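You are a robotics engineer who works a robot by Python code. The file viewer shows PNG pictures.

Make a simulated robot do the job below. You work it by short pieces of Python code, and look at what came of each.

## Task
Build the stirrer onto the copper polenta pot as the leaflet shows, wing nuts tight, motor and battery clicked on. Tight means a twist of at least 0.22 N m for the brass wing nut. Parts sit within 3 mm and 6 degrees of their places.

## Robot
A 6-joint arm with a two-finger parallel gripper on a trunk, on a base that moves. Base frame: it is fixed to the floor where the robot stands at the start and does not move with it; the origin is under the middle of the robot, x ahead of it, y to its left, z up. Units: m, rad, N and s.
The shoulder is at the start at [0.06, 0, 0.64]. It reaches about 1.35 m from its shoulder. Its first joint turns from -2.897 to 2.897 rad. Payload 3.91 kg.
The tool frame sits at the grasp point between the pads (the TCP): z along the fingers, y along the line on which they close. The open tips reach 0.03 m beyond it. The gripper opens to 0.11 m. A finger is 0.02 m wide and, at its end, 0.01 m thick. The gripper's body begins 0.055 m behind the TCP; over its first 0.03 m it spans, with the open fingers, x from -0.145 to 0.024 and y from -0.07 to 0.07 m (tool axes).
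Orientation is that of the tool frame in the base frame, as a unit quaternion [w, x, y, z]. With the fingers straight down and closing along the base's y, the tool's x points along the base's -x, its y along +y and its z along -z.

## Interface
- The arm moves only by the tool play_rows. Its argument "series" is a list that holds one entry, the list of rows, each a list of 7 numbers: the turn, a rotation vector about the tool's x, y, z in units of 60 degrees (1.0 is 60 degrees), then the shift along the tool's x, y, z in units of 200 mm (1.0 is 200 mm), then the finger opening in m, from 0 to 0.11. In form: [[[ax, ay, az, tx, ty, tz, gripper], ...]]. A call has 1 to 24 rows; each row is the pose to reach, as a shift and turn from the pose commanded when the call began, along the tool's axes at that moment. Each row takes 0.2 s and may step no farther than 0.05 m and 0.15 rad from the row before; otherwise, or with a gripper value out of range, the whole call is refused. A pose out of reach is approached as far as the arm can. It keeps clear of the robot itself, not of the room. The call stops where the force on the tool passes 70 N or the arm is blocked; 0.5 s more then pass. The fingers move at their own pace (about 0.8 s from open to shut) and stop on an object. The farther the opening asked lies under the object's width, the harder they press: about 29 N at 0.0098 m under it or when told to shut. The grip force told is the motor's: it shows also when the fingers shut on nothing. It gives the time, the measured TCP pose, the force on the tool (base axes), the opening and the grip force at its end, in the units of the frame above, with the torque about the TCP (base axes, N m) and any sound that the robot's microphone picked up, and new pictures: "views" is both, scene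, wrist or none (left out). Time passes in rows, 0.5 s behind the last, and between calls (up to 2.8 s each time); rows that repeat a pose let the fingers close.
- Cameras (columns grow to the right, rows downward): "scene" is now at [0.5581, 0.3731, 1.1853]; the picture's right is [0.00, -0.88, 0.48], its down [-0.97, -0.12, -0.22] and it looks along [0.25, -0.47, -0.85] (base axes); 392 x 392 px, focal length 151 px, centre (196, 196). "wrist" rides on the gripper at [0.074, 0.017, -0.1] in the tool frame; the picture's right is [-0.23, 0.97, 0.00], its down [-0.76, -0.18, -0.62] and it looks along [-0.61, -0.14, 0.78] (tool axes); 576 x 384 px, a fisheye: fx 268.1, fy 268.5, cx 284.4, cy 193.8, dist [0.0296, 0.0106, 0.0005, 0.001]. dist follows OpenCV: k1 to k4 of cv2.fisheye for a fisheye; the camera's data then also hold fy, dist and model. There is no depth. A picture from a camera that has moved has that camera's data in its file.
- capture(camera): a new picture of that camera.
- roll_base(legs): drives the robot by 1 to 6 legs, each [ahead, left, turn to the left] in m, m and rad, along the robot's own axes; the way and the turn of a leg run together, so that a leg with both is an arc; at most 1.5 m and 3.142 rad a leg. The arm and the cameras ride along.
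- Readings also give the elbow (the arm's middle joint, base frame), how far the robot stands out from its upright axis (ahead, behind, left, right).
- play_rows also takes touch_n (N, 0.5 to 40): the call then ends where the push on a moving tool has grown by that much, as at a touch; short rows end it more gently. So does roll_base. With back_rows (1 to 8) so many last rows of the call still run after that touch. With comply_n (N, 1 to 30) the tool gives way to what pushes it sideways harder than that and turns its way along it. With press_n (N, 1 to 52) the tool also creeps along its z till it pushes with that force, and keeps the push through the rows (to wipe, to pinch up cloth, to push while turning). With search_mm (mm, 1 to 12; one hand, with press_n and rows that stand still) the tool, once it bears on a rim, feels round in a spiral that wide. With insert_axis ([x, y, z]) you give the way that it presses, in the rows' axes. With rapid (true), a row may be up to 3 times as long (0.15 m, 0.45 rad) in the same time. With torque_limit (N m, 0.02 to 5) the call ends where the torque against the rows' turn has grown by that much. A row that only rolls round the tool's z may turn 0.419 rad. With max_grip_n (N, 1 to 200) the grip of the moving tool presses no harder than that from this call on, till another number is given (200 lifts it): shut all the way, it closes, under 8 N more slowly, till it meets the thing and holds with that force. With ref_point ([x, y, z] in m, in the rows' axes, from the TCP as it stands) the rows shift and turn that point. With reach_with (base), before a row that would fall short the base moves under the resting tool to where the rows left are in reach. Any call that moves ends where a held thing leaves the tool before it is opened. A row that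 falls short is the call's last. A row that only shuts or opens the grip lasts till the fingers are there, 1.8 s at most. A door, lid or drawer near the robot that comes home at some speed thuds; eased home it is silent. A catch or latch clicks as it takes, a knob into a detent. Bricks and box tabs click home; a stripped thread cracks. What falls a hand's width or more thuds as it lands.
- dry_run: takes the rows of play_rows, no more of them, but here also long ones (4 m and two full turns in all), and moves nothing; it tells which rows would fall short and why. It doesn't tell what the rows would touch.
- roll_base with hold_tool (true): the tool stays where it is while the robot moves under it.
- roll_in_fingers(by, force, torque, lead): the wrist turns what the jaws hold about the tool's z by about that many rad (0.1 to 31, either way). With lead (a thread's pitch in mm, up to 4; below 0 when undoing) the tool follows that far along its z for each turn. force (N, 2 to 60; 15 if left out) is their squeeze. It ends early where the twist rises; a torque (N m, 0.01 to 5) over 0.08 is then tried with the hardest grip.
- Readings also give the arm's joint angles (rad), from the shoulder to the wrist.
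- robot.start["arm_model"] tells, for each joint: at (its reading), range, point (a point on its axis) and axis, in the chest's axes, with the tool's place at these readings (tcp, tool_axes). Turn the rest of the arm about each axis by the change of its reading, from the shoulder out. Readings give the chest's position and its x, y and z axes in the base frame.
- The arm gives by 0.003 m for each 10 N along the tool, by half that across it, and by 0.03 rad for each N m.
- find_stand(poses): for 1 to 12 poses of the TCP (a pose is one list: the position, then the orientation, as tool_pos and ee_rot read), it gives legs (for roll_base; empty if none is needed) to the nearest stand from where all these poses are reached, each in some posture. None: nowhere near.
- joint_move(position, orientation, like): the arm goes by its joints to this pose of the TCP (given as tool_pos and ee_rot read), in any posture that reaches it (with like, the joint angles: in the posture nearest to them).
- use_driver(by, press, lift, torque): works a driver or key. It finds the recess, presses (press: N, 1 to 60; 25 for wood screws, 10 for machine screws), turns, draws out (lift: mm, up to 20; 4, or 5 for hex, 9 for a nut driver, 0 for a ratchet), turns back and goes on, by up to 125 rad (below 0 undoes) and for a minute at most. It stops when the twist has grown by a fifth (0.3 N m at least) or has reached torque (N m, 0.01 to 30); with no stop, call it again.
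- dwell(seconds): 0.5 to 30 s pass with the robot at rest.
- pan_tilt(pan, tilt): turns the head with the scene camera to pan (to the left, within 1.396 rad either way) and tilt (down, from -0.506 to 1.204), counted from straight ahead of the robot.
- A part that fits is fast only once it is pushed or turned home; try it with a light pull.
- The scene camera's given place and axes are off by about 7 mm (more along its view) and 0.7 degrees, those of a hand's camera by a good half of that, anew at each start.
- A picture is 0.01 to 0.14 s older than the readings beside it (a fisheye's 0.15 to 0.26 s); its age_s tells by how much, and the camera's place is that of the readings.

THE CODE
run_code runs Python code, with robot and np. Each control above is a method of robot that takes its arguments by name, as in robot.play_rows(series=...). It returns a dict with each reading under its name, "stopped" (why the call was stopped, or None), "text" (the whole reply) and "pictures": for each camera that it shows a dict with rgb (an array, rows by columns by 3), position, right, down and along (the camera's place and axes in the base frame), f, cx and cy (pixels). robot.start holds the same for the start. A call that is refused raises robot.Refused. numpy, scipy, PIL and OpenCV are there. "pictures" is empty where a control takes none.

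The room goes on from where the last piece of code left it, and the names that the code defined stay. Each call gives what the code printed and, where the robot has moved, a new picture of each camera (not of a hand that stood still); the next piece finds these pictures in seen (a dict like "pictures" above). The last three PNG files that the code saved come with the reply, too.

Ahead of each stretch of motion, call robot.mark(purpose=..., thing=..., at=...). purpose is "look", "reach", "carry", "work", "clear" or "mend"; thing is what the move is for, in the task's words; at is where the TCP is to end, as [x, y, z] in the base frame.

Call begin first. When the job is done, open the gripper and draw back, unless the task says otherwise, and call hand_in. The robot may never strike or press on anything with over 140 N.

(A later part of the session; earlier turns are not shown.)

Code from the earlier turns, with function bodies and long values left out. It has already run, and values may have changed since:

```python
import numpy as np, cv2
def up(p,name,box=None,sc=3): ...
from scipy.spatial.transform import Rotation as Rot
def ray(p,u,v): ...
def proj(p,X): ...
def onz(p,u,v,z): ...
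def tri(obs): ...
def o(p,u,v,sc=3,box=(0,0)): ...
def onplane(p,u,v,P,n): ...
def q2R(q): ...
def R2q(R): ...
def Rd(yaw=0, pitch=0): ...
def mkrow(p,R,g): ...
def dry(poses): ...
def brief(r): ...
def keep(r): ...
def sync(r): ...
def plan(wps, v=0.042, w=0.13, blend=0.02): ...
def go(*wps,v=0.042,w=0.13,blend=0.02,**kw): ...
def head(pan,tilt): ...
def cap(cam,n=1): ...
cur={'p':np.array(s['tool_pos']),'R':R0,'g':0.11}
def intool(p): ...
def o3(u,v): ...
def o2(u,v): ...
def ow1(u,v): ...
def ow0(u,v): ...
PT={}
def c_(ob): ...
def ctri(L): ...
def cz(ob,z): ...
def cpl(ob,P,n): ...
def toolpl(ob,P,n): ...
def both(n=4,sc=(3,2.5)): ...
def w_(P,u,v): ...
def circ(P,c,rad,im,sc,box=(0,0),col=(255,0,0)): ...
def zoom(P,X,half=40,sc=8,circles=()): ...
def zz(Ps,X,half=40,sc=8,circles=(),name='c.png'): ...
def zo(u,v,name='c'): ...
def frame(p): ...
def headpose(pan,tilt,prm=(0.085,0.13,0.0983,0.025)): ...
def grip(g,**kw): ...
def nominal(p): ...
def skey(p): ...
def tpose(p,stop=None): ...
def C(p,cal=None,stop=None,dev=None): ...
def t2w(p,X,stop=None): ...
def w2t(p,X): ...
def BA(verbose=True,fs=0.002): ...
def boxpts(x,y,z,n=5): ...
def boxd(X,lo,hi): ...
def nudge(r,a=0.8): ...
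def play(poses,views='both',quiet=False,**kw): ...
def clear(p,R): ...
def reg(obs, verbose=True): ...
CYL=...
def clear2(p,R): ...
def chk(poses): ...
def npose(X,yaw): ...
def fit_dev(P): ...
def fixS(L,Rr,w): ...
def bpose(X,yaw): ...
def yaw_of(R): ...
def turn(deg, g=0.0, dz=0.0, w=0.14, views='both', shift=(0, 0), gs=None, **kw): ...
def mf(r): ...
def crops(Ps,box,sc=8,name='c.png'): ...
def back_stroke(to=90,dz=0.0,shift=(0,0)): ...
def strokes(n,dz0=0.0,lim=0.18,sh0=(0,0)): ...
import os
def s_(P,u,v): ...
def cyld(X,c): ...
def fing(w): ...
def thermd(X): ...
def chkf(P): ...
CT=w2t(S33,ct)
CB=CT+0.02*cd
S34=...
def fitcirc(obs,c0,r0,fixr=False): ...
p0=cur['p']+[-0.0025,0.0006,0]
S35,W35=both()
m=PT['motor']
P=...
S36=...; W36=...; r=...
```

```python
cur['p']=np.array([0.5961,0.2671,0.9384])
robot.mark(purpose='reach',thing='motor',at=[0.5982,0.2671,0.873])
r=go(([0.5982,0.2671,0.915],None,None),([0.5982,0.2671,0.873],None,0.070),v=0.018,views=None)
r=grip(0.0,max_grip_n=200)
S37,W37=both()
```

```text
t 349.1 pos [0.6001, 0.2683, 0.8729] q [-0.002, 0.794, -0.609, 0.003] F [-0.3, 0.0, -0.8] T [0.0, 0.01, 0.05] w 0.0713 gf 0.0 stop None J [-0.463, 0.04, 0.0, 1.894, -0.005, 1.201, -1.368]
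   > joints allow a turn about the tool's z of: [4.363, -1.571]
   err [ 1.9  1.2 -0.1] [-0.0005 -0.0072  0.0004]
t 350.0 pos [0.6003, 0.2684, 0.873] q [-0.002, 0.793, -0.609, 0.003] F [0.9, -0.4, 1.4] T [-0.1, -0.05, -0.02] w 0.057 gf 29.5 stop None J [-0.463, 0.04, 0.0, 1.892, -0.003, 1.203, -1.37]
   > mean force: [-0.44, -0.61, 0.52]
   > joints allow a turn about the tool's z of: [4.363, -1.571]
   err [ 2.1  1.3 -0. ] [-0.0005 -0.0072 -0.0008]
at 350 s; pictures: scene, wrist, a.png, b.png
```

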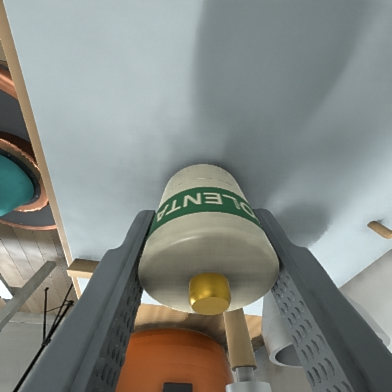

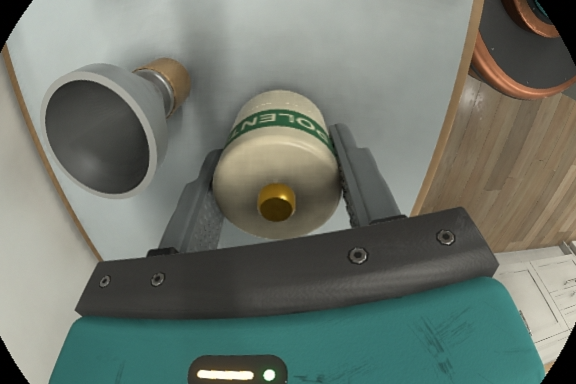

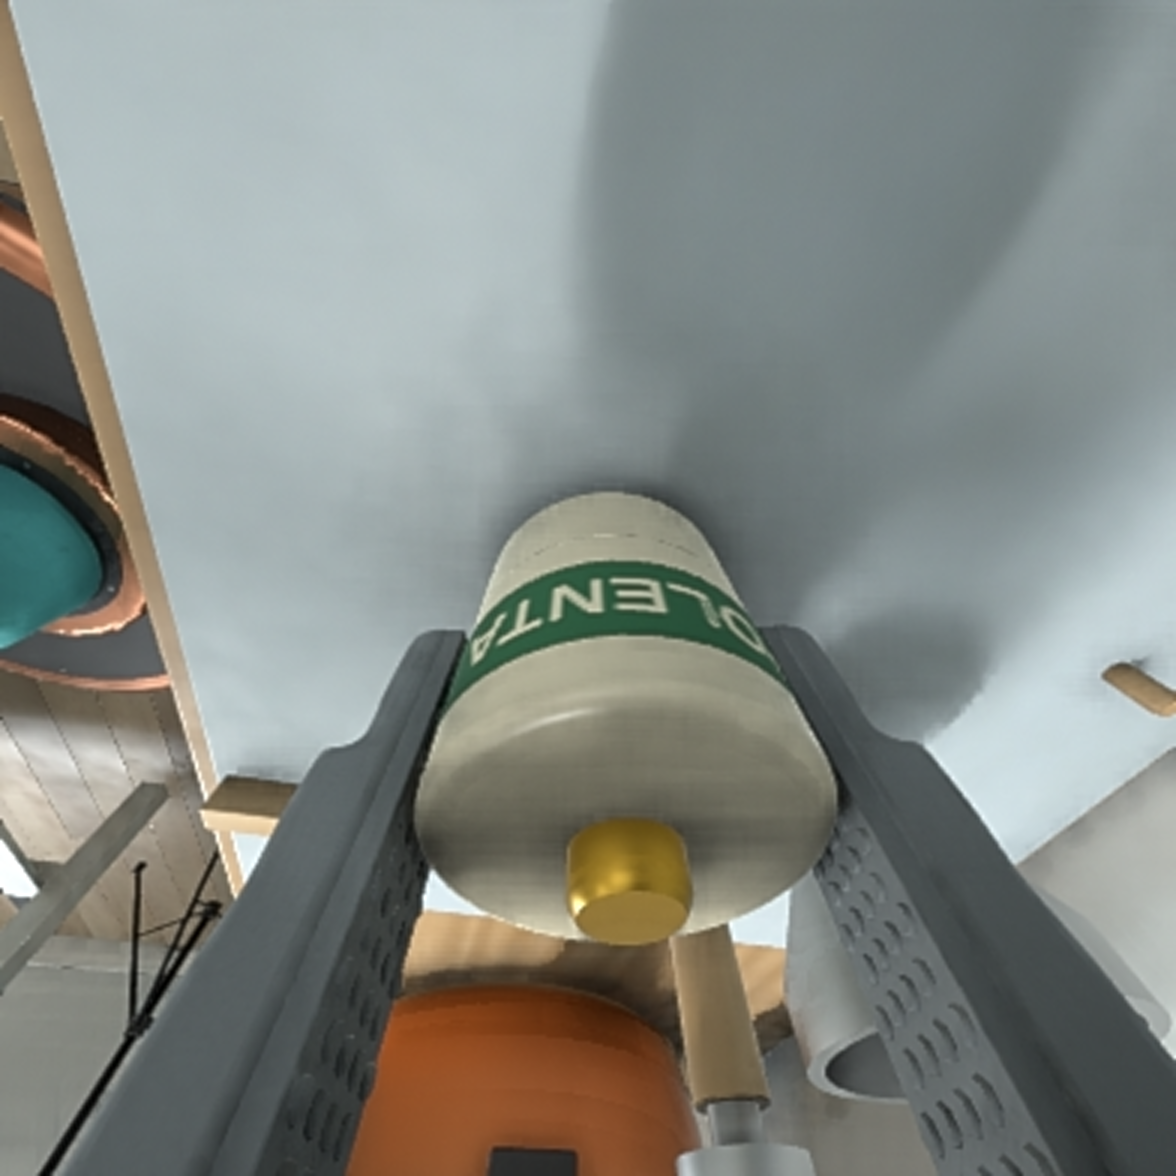

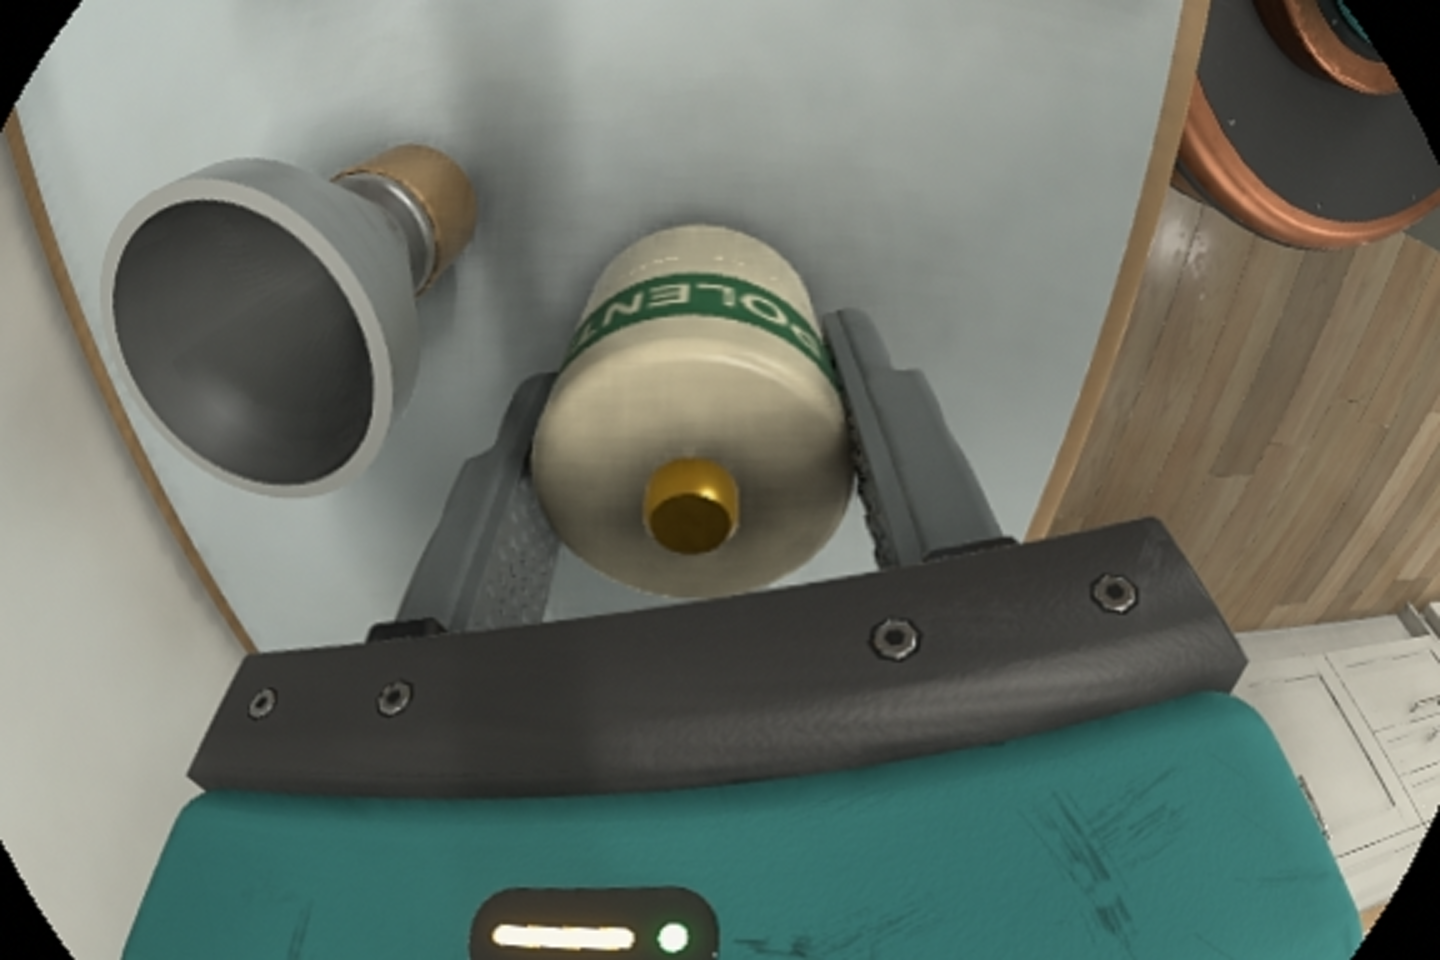

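```python
S37['dev']=S36['dev']
K=ctri([s_(S37,629,917),w_(W37,691,523)]);print(K,w2t(W37,K[0]))
zz([S37,W37],[0.5995,0.2675,0.85],half=90,sc=4,circles=[(K[0]-[0,0,0.0145],0.03),(K[0],0.008),(K[0]-[0,0,0.071],0.03)])
# funnel outline
obs=[w_(W37,*p) for p in [(100,300),(140,195),(215,178),(300,215),(370,300),(392,400),(360,480),(300,497),(200,455),(125,375)]]+[w_(W36,*p) for p in [(275,205),(300,140),(370,103),(445,130),(488,210),(465,295),(400,328),(320,300)]]
print(fitcirc(obs,[0.674,0.2355,0.891],0.03))
```

```text
(array([0.6001, 0.2685, 0.8915]), [0.1, 0.1]) [-0.0001  0.0001 -0.0185]
(array([0.6714, 0.2344, 0.8943, 0.028 ]), array([ 0.2, -0.1, -0.7, -0.7, -0.2,  0.2,  1.7,  1.2, -1.5, -0.5,  1. ,  0.3,  0.6,  0.5, -0.3, -0.9, -0.8,  0. , -0. ]))
at 350 s; pictures: c.png
```

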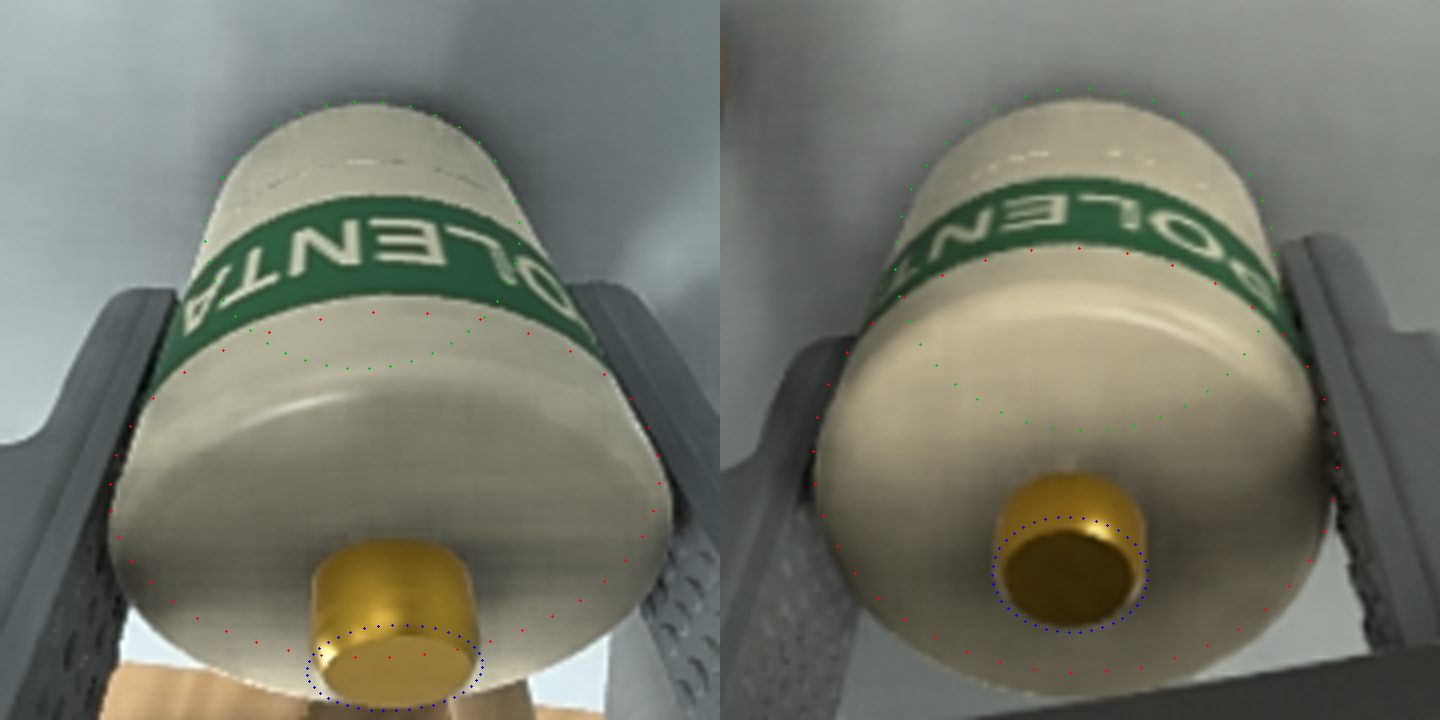

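```python
for k in ('motor','knob'): CYL.pop(k,None)
nudge(r,0.6)
P=plan([([0.5995,0.267,0.96],None,None),([0.606,0.19,1.05],Rd(93,0),None),([0.628,0.0,1.052],Rd(90,0),None),([0.6365,-0.1235,1.048],None,None),([0.6365,-0.1235,1.038],None,None)],v=0.036,blend=0.02)
if chk(P)>0.005:
    robot.mark(purpose='carry',thing='motor',at=[0.6375,-0.1235,0.996])
    r=play(P,views=None)
    S38,W38=both()
```

```text
clear {'body': 0.0229} 17
t 354.5 pos [0.6369, -0.1248, 1.0359] q [-0.001, 0.709, -0.705, -0.001] F [0.8, 0.5, -3.5] T [0.02, -0.01, -0.01] w 0.057 gf 29.0 stop None J [0.215, -0.014, 0.0, 1.649, 0.003, 1.504, -1.791]
   > joints allow a turn about the tool's z of: [4.712, -1.222]
   err [ 0.4 -1.3 -2.1] [ 0.0028 -0.      0.0057]
at 355 s; pictures: scene, wrist, a.png, b.png
```

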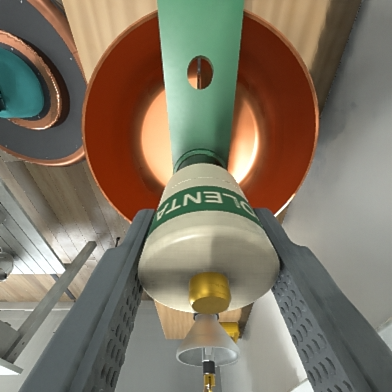

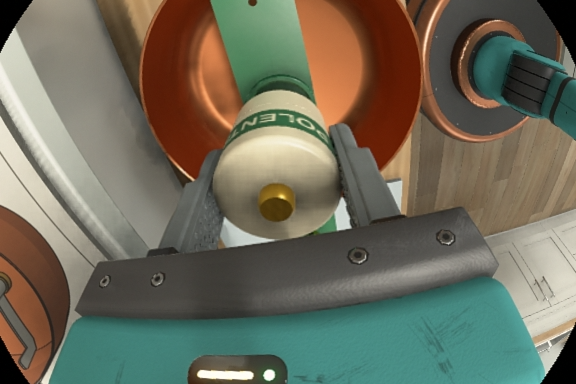

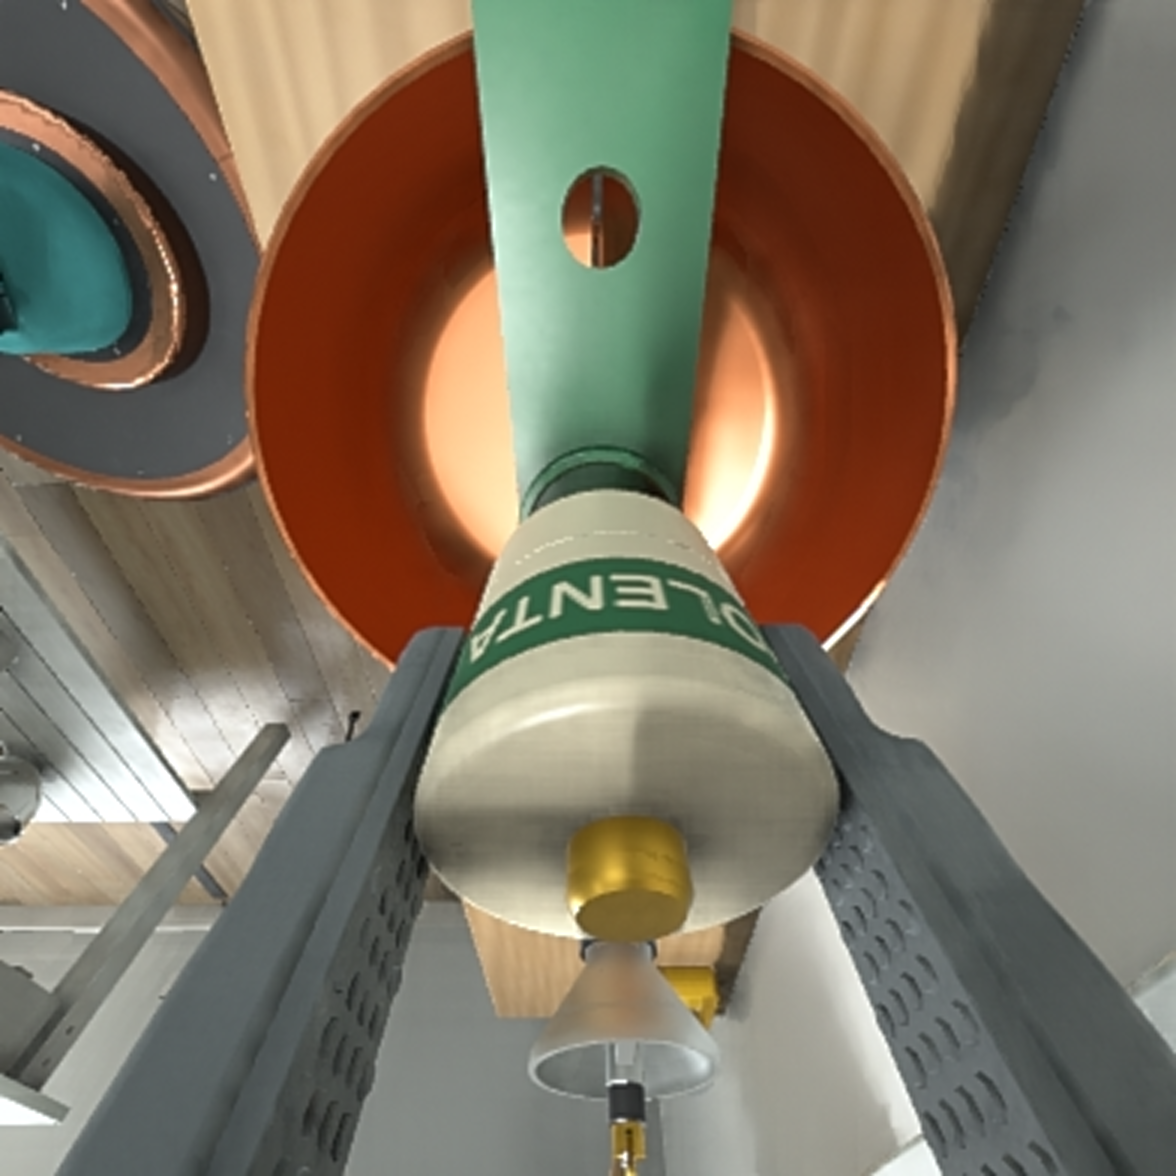

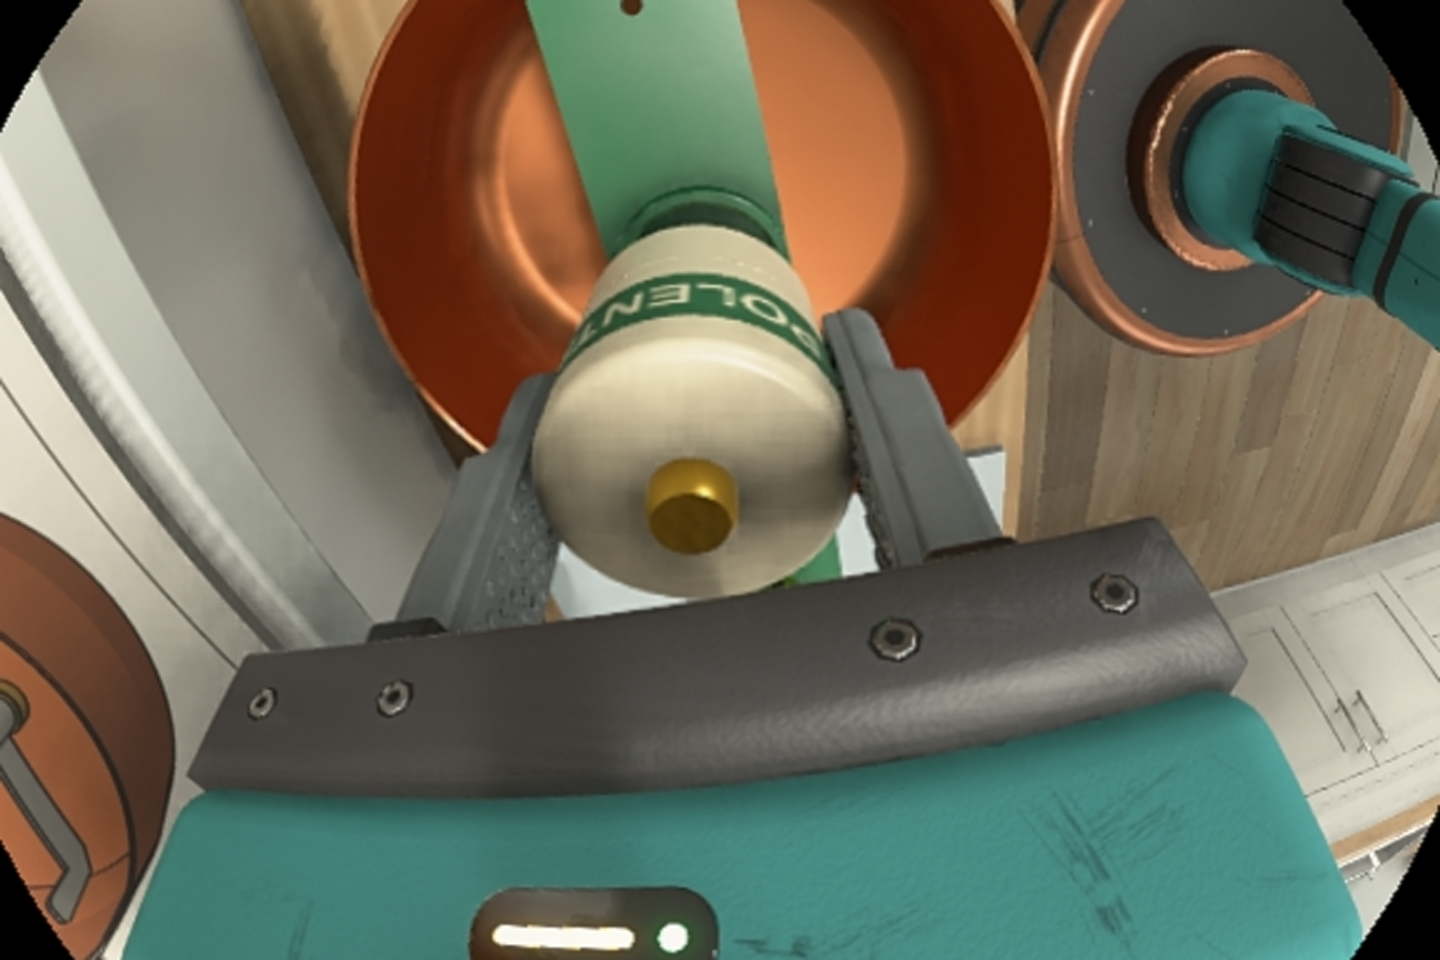

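```python
fixS(s_(S38,463,628),s_(S38,762,626),0.057)
K=ctri([s_(S38,630,914),w_(W38,691,523)]);print(K,w2t(W38,K[0]))
c=np.array([0.6375,-0.1235,0.942])
zz([S38,W38],c,half=44,sc=8,circles=[(c,0.0275),(c,0.0235),(t2w(W38,[0,0,0.0525]),0.029)])
print(cz(s_(S38,601,217),0.9345),cz(w_(W38,631,5),0.9345))
```

```text
dev [-0.0045  0.0003] [ 0.8  0.2 -0.8 -0.2]
(array([ 0.6368, -0.1247,  1.0543]), [0.1, 0.1]) [-0.0001  0.0001 -0.0184]
[ 0.6359 -0.0394  0.9345] [ 0.6374 -0.2063  0.9345]
at 355 s; pictures: c.png
```

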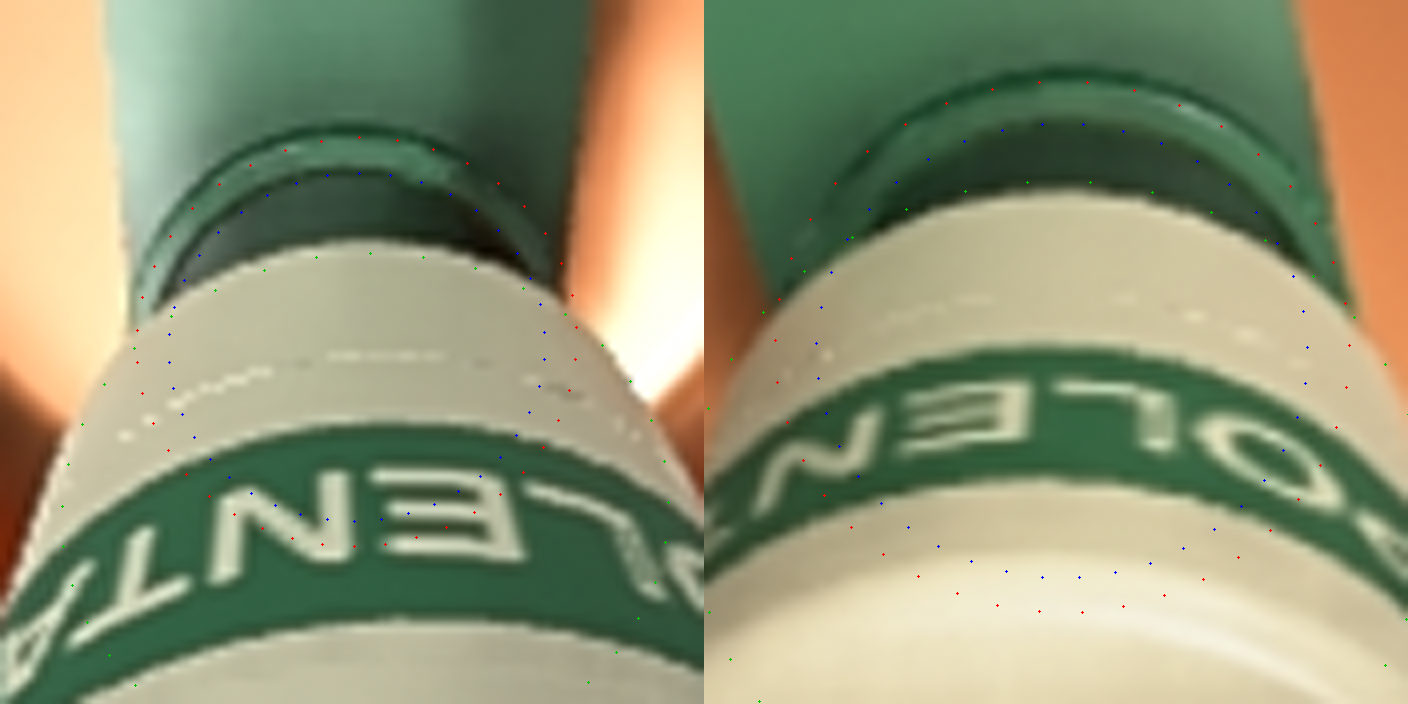

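```python
ring=[zo(*p) for p in [(157,302),(183,252),(230,203),(290,174),(350,168),(410,177),(462,198),(520,252),(880,207),(930,160),(1000,127),(1065,118),(1130,127),(1200,156),(1262,208)]]
print(fitcirc(ring,[0.637,-0.123,0.942],0.0235,True))
bot=[zo(*p) for p in [(130,345),(200,287),(280,252),(365,239),(450,247),(520,275),(575,315),(780,305),(860,235),(960,198),(1062,188),(1160,200),(1260,243),(1340,310)]]
print(fitcirc(bot,[0.637,-0.124,0.983],0.029,True))
b1=[zo(*p) for p in [(10,605),(100,515),(240,445),(390,421),(540,441),(690,515),(720,505),(800,432),(930,366),(1052,346),(1180,362),(1300,417),(1395,497)]]
print(fitcirc(b1,[0.637,-0.124,1.01],0.029,True))
print(t2w(W38,[0,0,0.0525]),r['tool_pos'])
```

```text
(array([ 0.6364, -0.123 ,  0.9403,  0.0235]), array([ 1. ,  0.4,  0.2, -0. , -0.4, -0.3,  0.2,  0.9,  0.1,  0.3,  0.3,  0.2, -0.1, -0.2, -0.3,  0.2]))
(array([ 0.637 , -0.1239,  0.9824,  0.029 ]), array([-0.2, -0. ,  0.1,  0.2,  0.2, -0.1, -0.4, -0.2,  0.2,  0. , -0.1,  0. , -0. , -0.1, -0. ]))
(array([ 0.6364, -0.1238,  1.0167,  0.029 ]), array([-0. , -0.3, -0.2, -0. ,  0.1,  0.4, -0.7, -0.4,  0.2,  0.5,  0.4,  0. , -0.3, -0. ]))
[ 0.6369 -0.1247  0.9834] [0.6369, -0.1248, 1.0359]
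at 355 s; pictures: none, as the robot has not moved
```

```python
cur['p']=np.array(r['tool_pos'])
p=cur['p']+[-0.0004,0.0012,0]
r=go(([p[0],p[1],1.028],None,None),([p[0],p[1],0.992],None,None),v=0.004,blend=0.002,touch_n=7,views=None)
S39,W39=both()
```

```text
t 357.4 pos [0.6358, -0.1221, 1.0031] q [-0.003, 0.709, -0.705, -0.002] F [1.5, 1.0, -1.0] T [0.05, -0.02, 0.01] w 0.057 gf 29.1 stop stopped in row 12: the force on the tool changed by as much as was asked; the commanded pose now lies on the row's line, as far along as the tool got J [0.213, -0.014, 0.0, 1.709, 0.007, 1.443, -1.791]
   > joints allow a turn about the tool's z of: [4.712, -1.222]
   > stopped in row 12: the force on the tool changed by as much as was asked; the commanded pose now lies on the row's line, as far along as the tool got
   err [0. 0. 0.] [ 0.0071 -0.0014  0.0057]
at 357 s; pictures: scene, wrist, a.png, b.png
```

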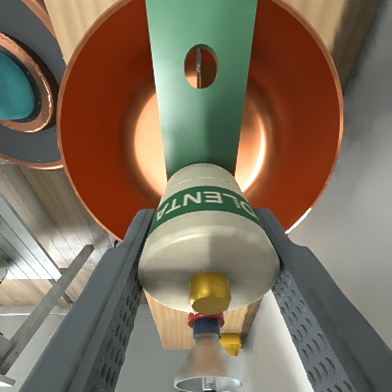

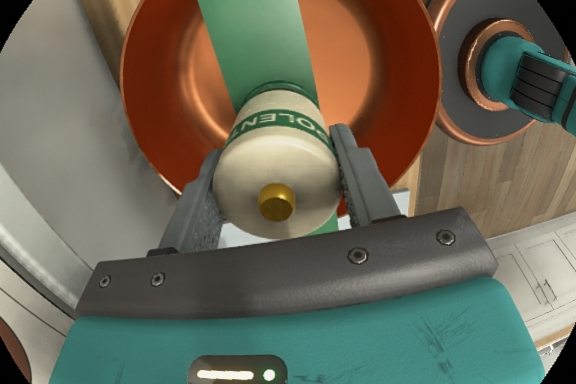

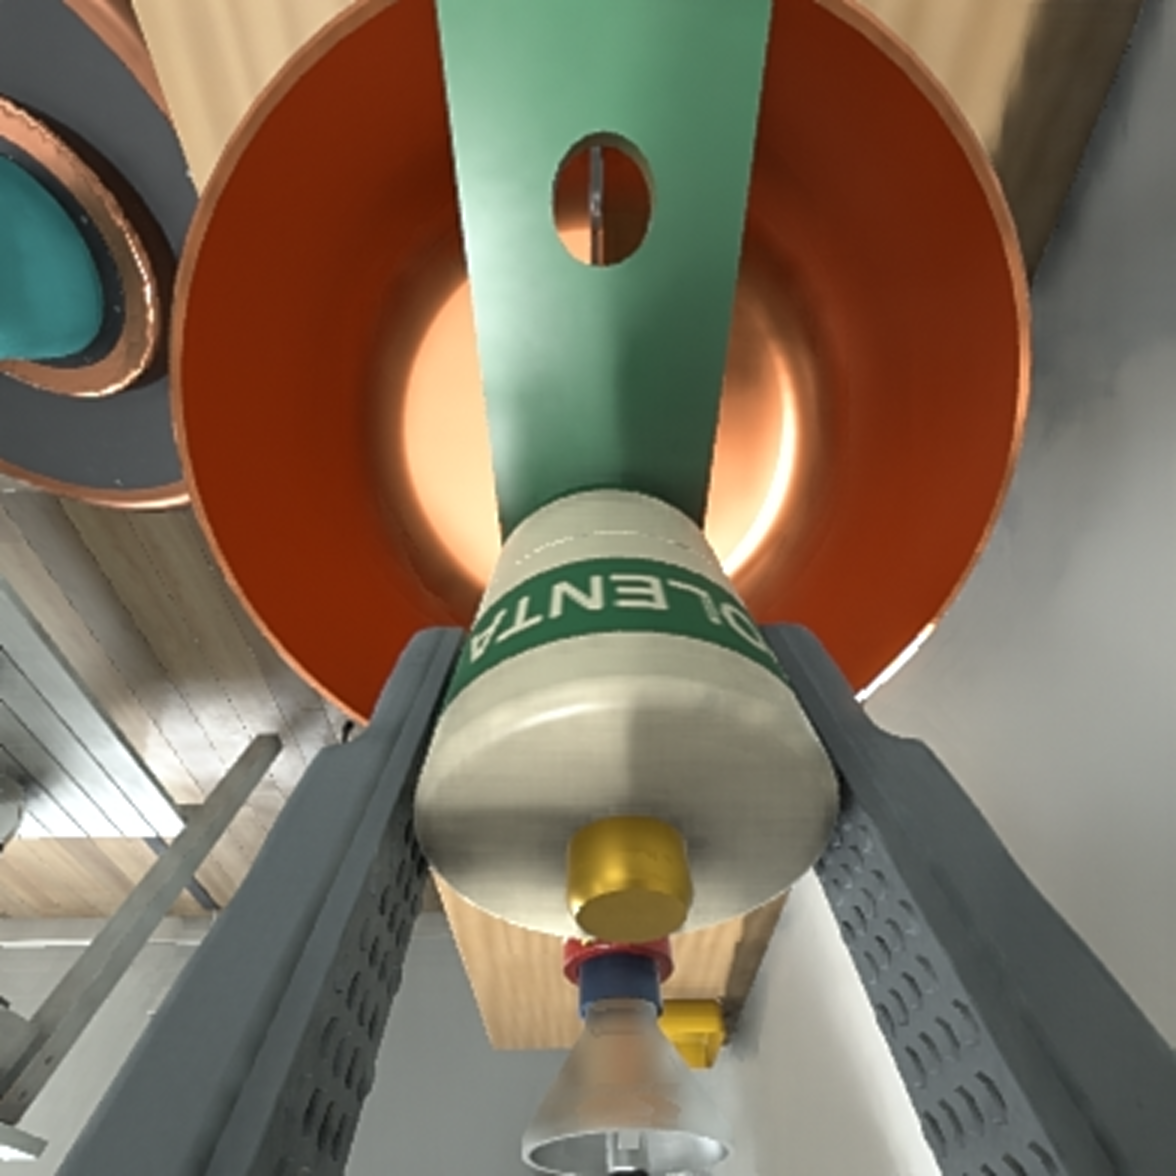

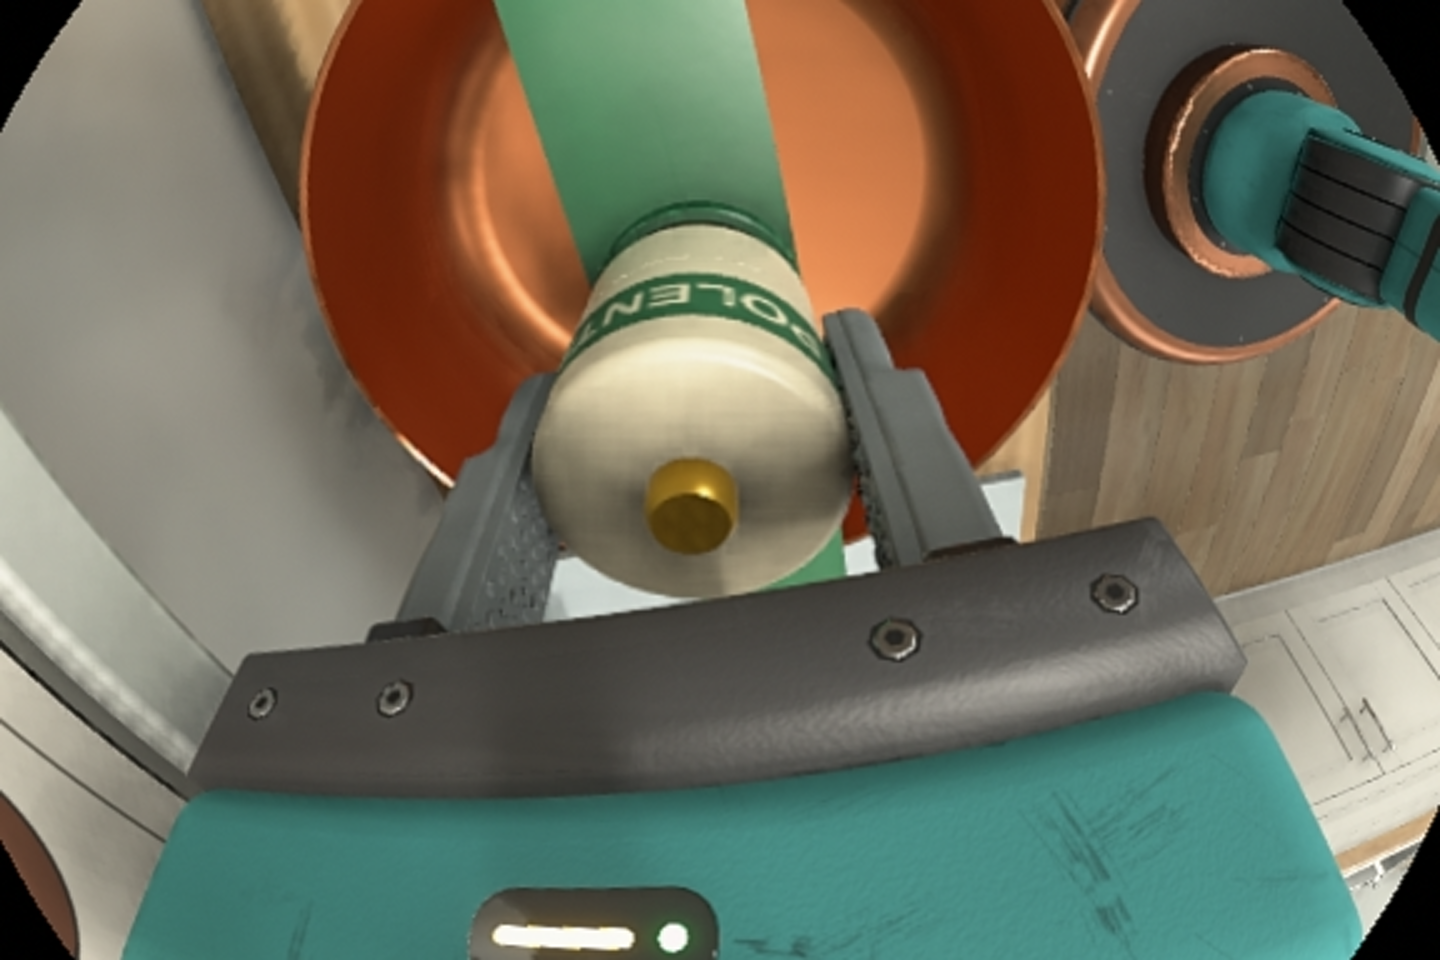

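```python
S39['dev']=S38['dev']
print('hole',cz(s_(S39,604,199),0.9345),'before',cz(s_(S38,601,217),0.9345))
c=np.array([0.6364,-0.123,0.9403])
zz([S39,W39],c,half=44,sc=8,circles=[(c,0.0275),(c-[0,0,0.006],0.0275),(t2w(W39,w2t(W38,[0.637,-0.1239,0.9824])),0.029)])
print(t2w(W39,w2t(W38,[0.637,-0.1239,0.9824])),t2w(W39,[0,0,0.061]))
for Sx,pts in ((S39,[(437,5),(500,520),(772,5),(706,520)]),(S38,[(472,5),(519,500),(733,5),(684,490)])):
    print([cz(s_(Sx,*p),0.9345) for p in pts])
for Sx,pts in ((W39,[(495,2),(585,270),(745,2),(797,260)]),(W38,[(526,2),(604,250),(738,2),(788,250)])):
    print([cz(w_(Sx,*p),0.9345) for p in pts])
```

```text
hole [ 0.6346 -0.0388  0.9345] before [ 0.6359 -0.0394  0.9345]
[ 0.636  -0.121   0.9496] [ 0.6359 -0.1217  0.9421]
[array([ 0.6064, -0.0137,  0.9345]), array([ 0.6074, -0.1053,  0.9345]), array([ 0.6625, -0.0138,  0.9345]), array([ 0.6629, -0.1057,  0.9345])]
[array([ 0.6079, -0.0038,  0.9345]), array([ 0.6088, -0.1142,  0.9345]), array([ 0.664 , -0.004 ,  0.9345]), array([ 0.6643, -0.1111,  0.9345])]
[array([ 0.6634, -0.2122,  0.9345]), array([ 0.6628, -0.1394,  0.9345]), array([ 0.6076, -0.1963,  0.9345]), array([ 0.6075, -0.1294,  0.9345])]
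[array([ 0.6652, -0.2159,  0.9345]), array([ 0.665 , -0.1368,  0.9345]), array([ 0.6088, -0.2003,  0.9345]), array([ 0.609 , -0.1238,  0.9345])]
at 357 s; pictures: c.png
```

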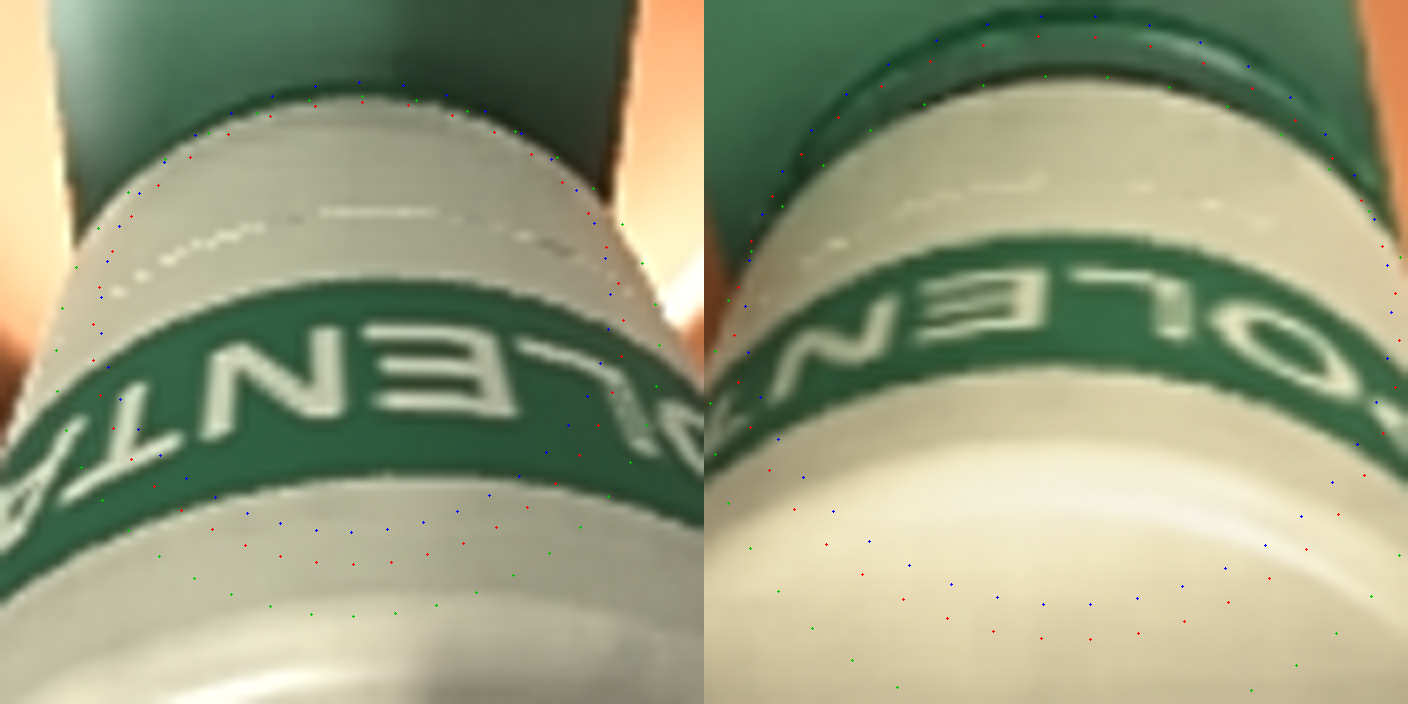

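```python
p=cur['p']+[-0.0008,-0.0015,0]
r=go(([p[0],p[1],p[2]+0.0003],None,None),([p[0],p[1],0.991],None,None),v=0.002,blend=0.0003,touch_n=10,views=None)
print(r['text'])
S40,W40=both()
```

```text
t 360.0 pos [0.6361, -0.1252, 0.9968] q [-0.002, 0.709, -0.705, 0.002] F [-0.3, -3.0, -2.6] T [-0.06, -0.06, 0.01] w 0.057 gf 29.3 stop stopped in row 9: the force on the tool changed by as much as was asked; the commanded pose now lies on the row's line, as far along as the tool got J [0.213, -0.016, 0.0, 1.724, 0.002, 1.424, -1.791]
   > joints allow a turn about the tool's z of: [4.712, -1.222]
   > heard: snap
   > stopped in row 9: the force on the tool changed by as much as was asked; the commanded pose now lies on the row's line, as far along as the tool got
   err [0. 0. 0.] [-0.     -0.0057  0.0057]
time_s: 360.0
tool_pos: [0.6361, -0.1252, 0.9968]
ee_rot: [-0.002, 0.709, -0.705, 0.002]
ft_force: [-0.3, -3.0, -2.6]
torque: [-0.06, -0.06, 0.01]
width: 0.057
grip_force: 29.3
joint angles: [0.213, -0.016, 0.0, 1.724, 0.002, 1.424, -1.791]
elbow: [0.0952, -0.0048, 1.235]
joints allow a turn about the tool's z of: [4.712, -1.222]
robot x, y, heading: [0.0003, 0.0028, 0.001]
stands out: [0.693, 0.305, 0.305, 0.305]
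chest position: [0.0613, -0.0005, 0.6398]
chest axes: [[1.0, 0.0, -0.003], [0.0, 1.0, 0.0007], [0.003, -0.0007, 1.0]]
head pan, tilt: [-0.002, 0.541]
heard: snap
stopped in row 9: the force on the tool changed by as much as was asked; the commanded pose now lies on the row's line, as far along as the tool got
at 360 s; pictures: scene, wrist, a.png, b.png
```

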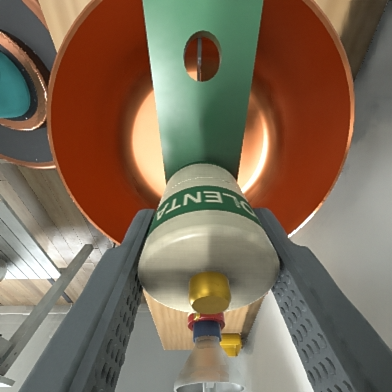

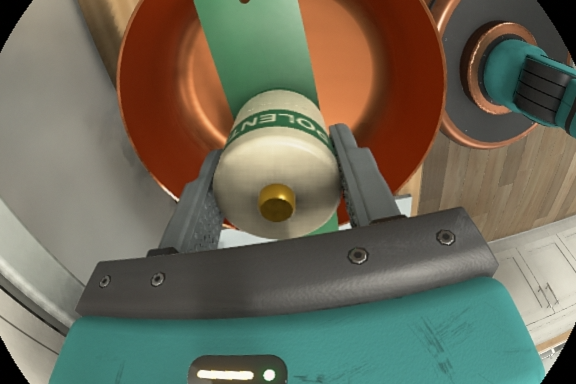

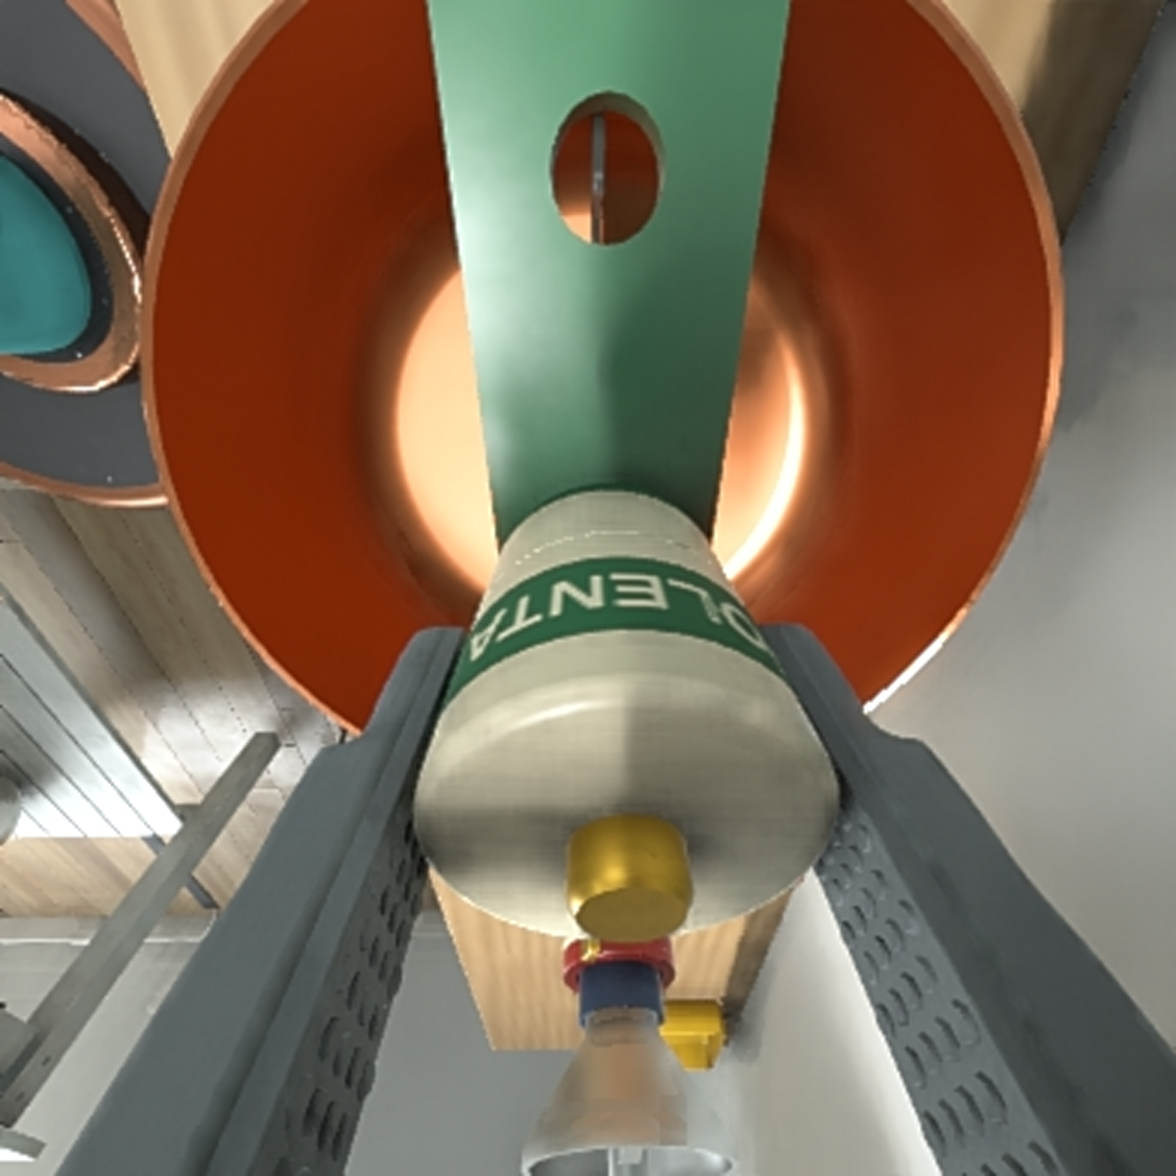

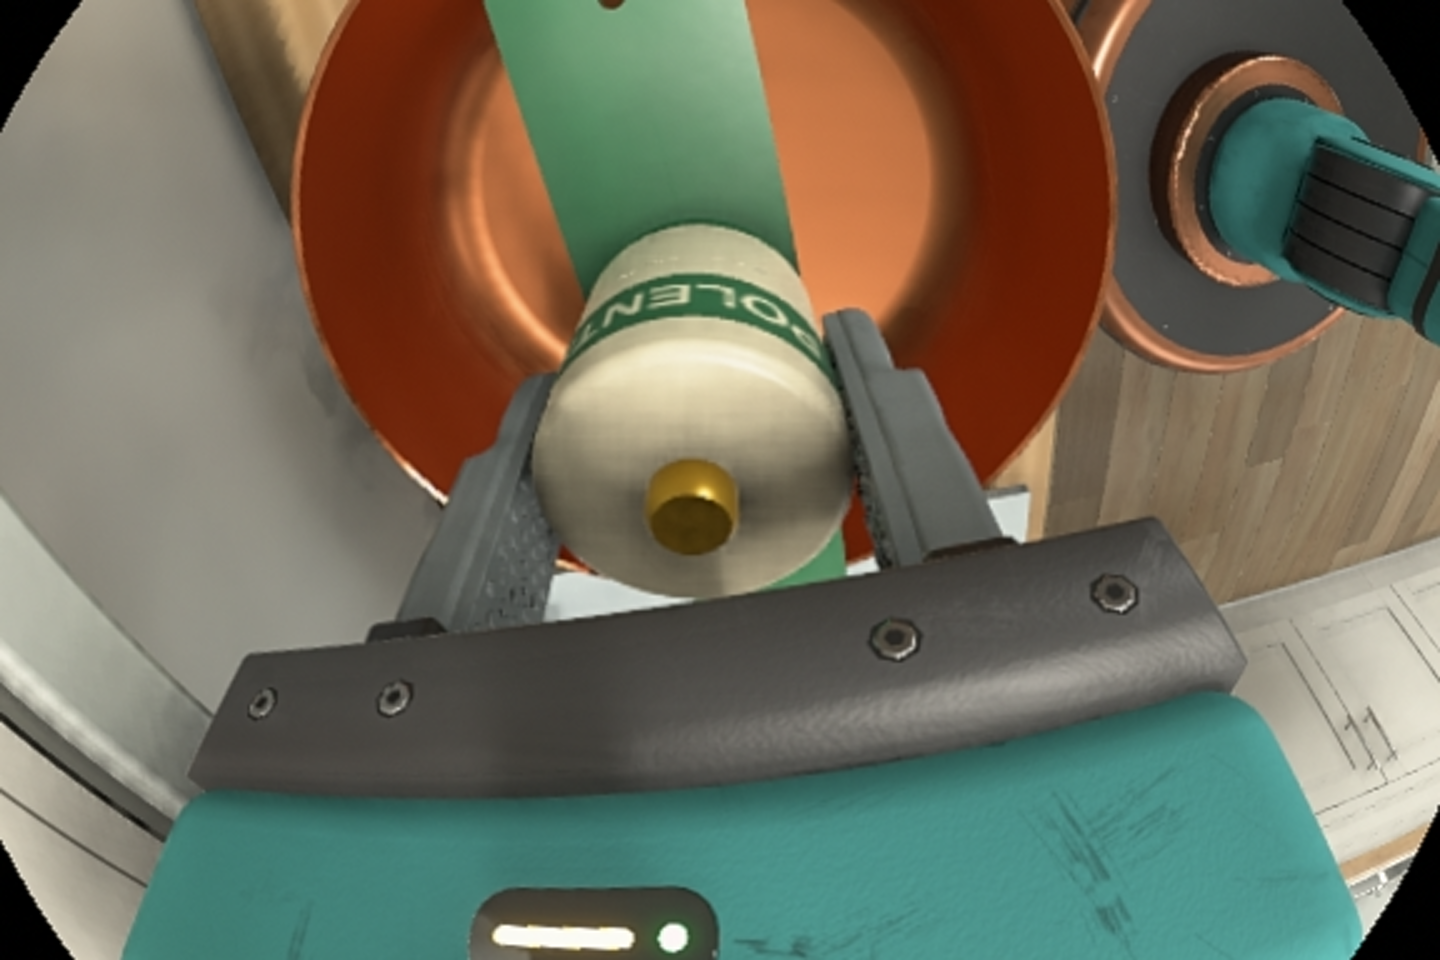

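```python
robot.mark(purpose='work',thing='motor',at=list(cur['p']+[0,0,0.002]))
p=cur['p'].copy()
r=play([(p+[0,0,0.001],cur['R'],0.0)]+[(p+[0,0,0.002],cur['R'],0.0)]*3,views=None)
S41,W41=both()
for a,b in ((S40,S41),(W40,W41)):
    print(np.abs(a['rgb'].astype(float)-b['rgb']).mean())
```

```text
t 360.9 pos [0.636, -0.1252, 0.9968] q [-0.002, 0.709, -0.705, 0.002] F [3.2, -3.6, -7.0] T [-0.09, -0.06, 0.0] w 0.057 gf 29.0 stop None J [0.215, -0.017, 0.0, 1.724, 0.002, 1.424, -1.791]
   > mean force: [3.76, -2.17, -6.9]
   > joints allow a turn about the tool's z of: [4.712, -1.222]
   err [-0.1  0.  -2. ] [-0.     -0.0057  0.0057]
0.7602257739830626
3.881504388503086
at 361 s; pictures: scene, wrist, a.png, b.png
```

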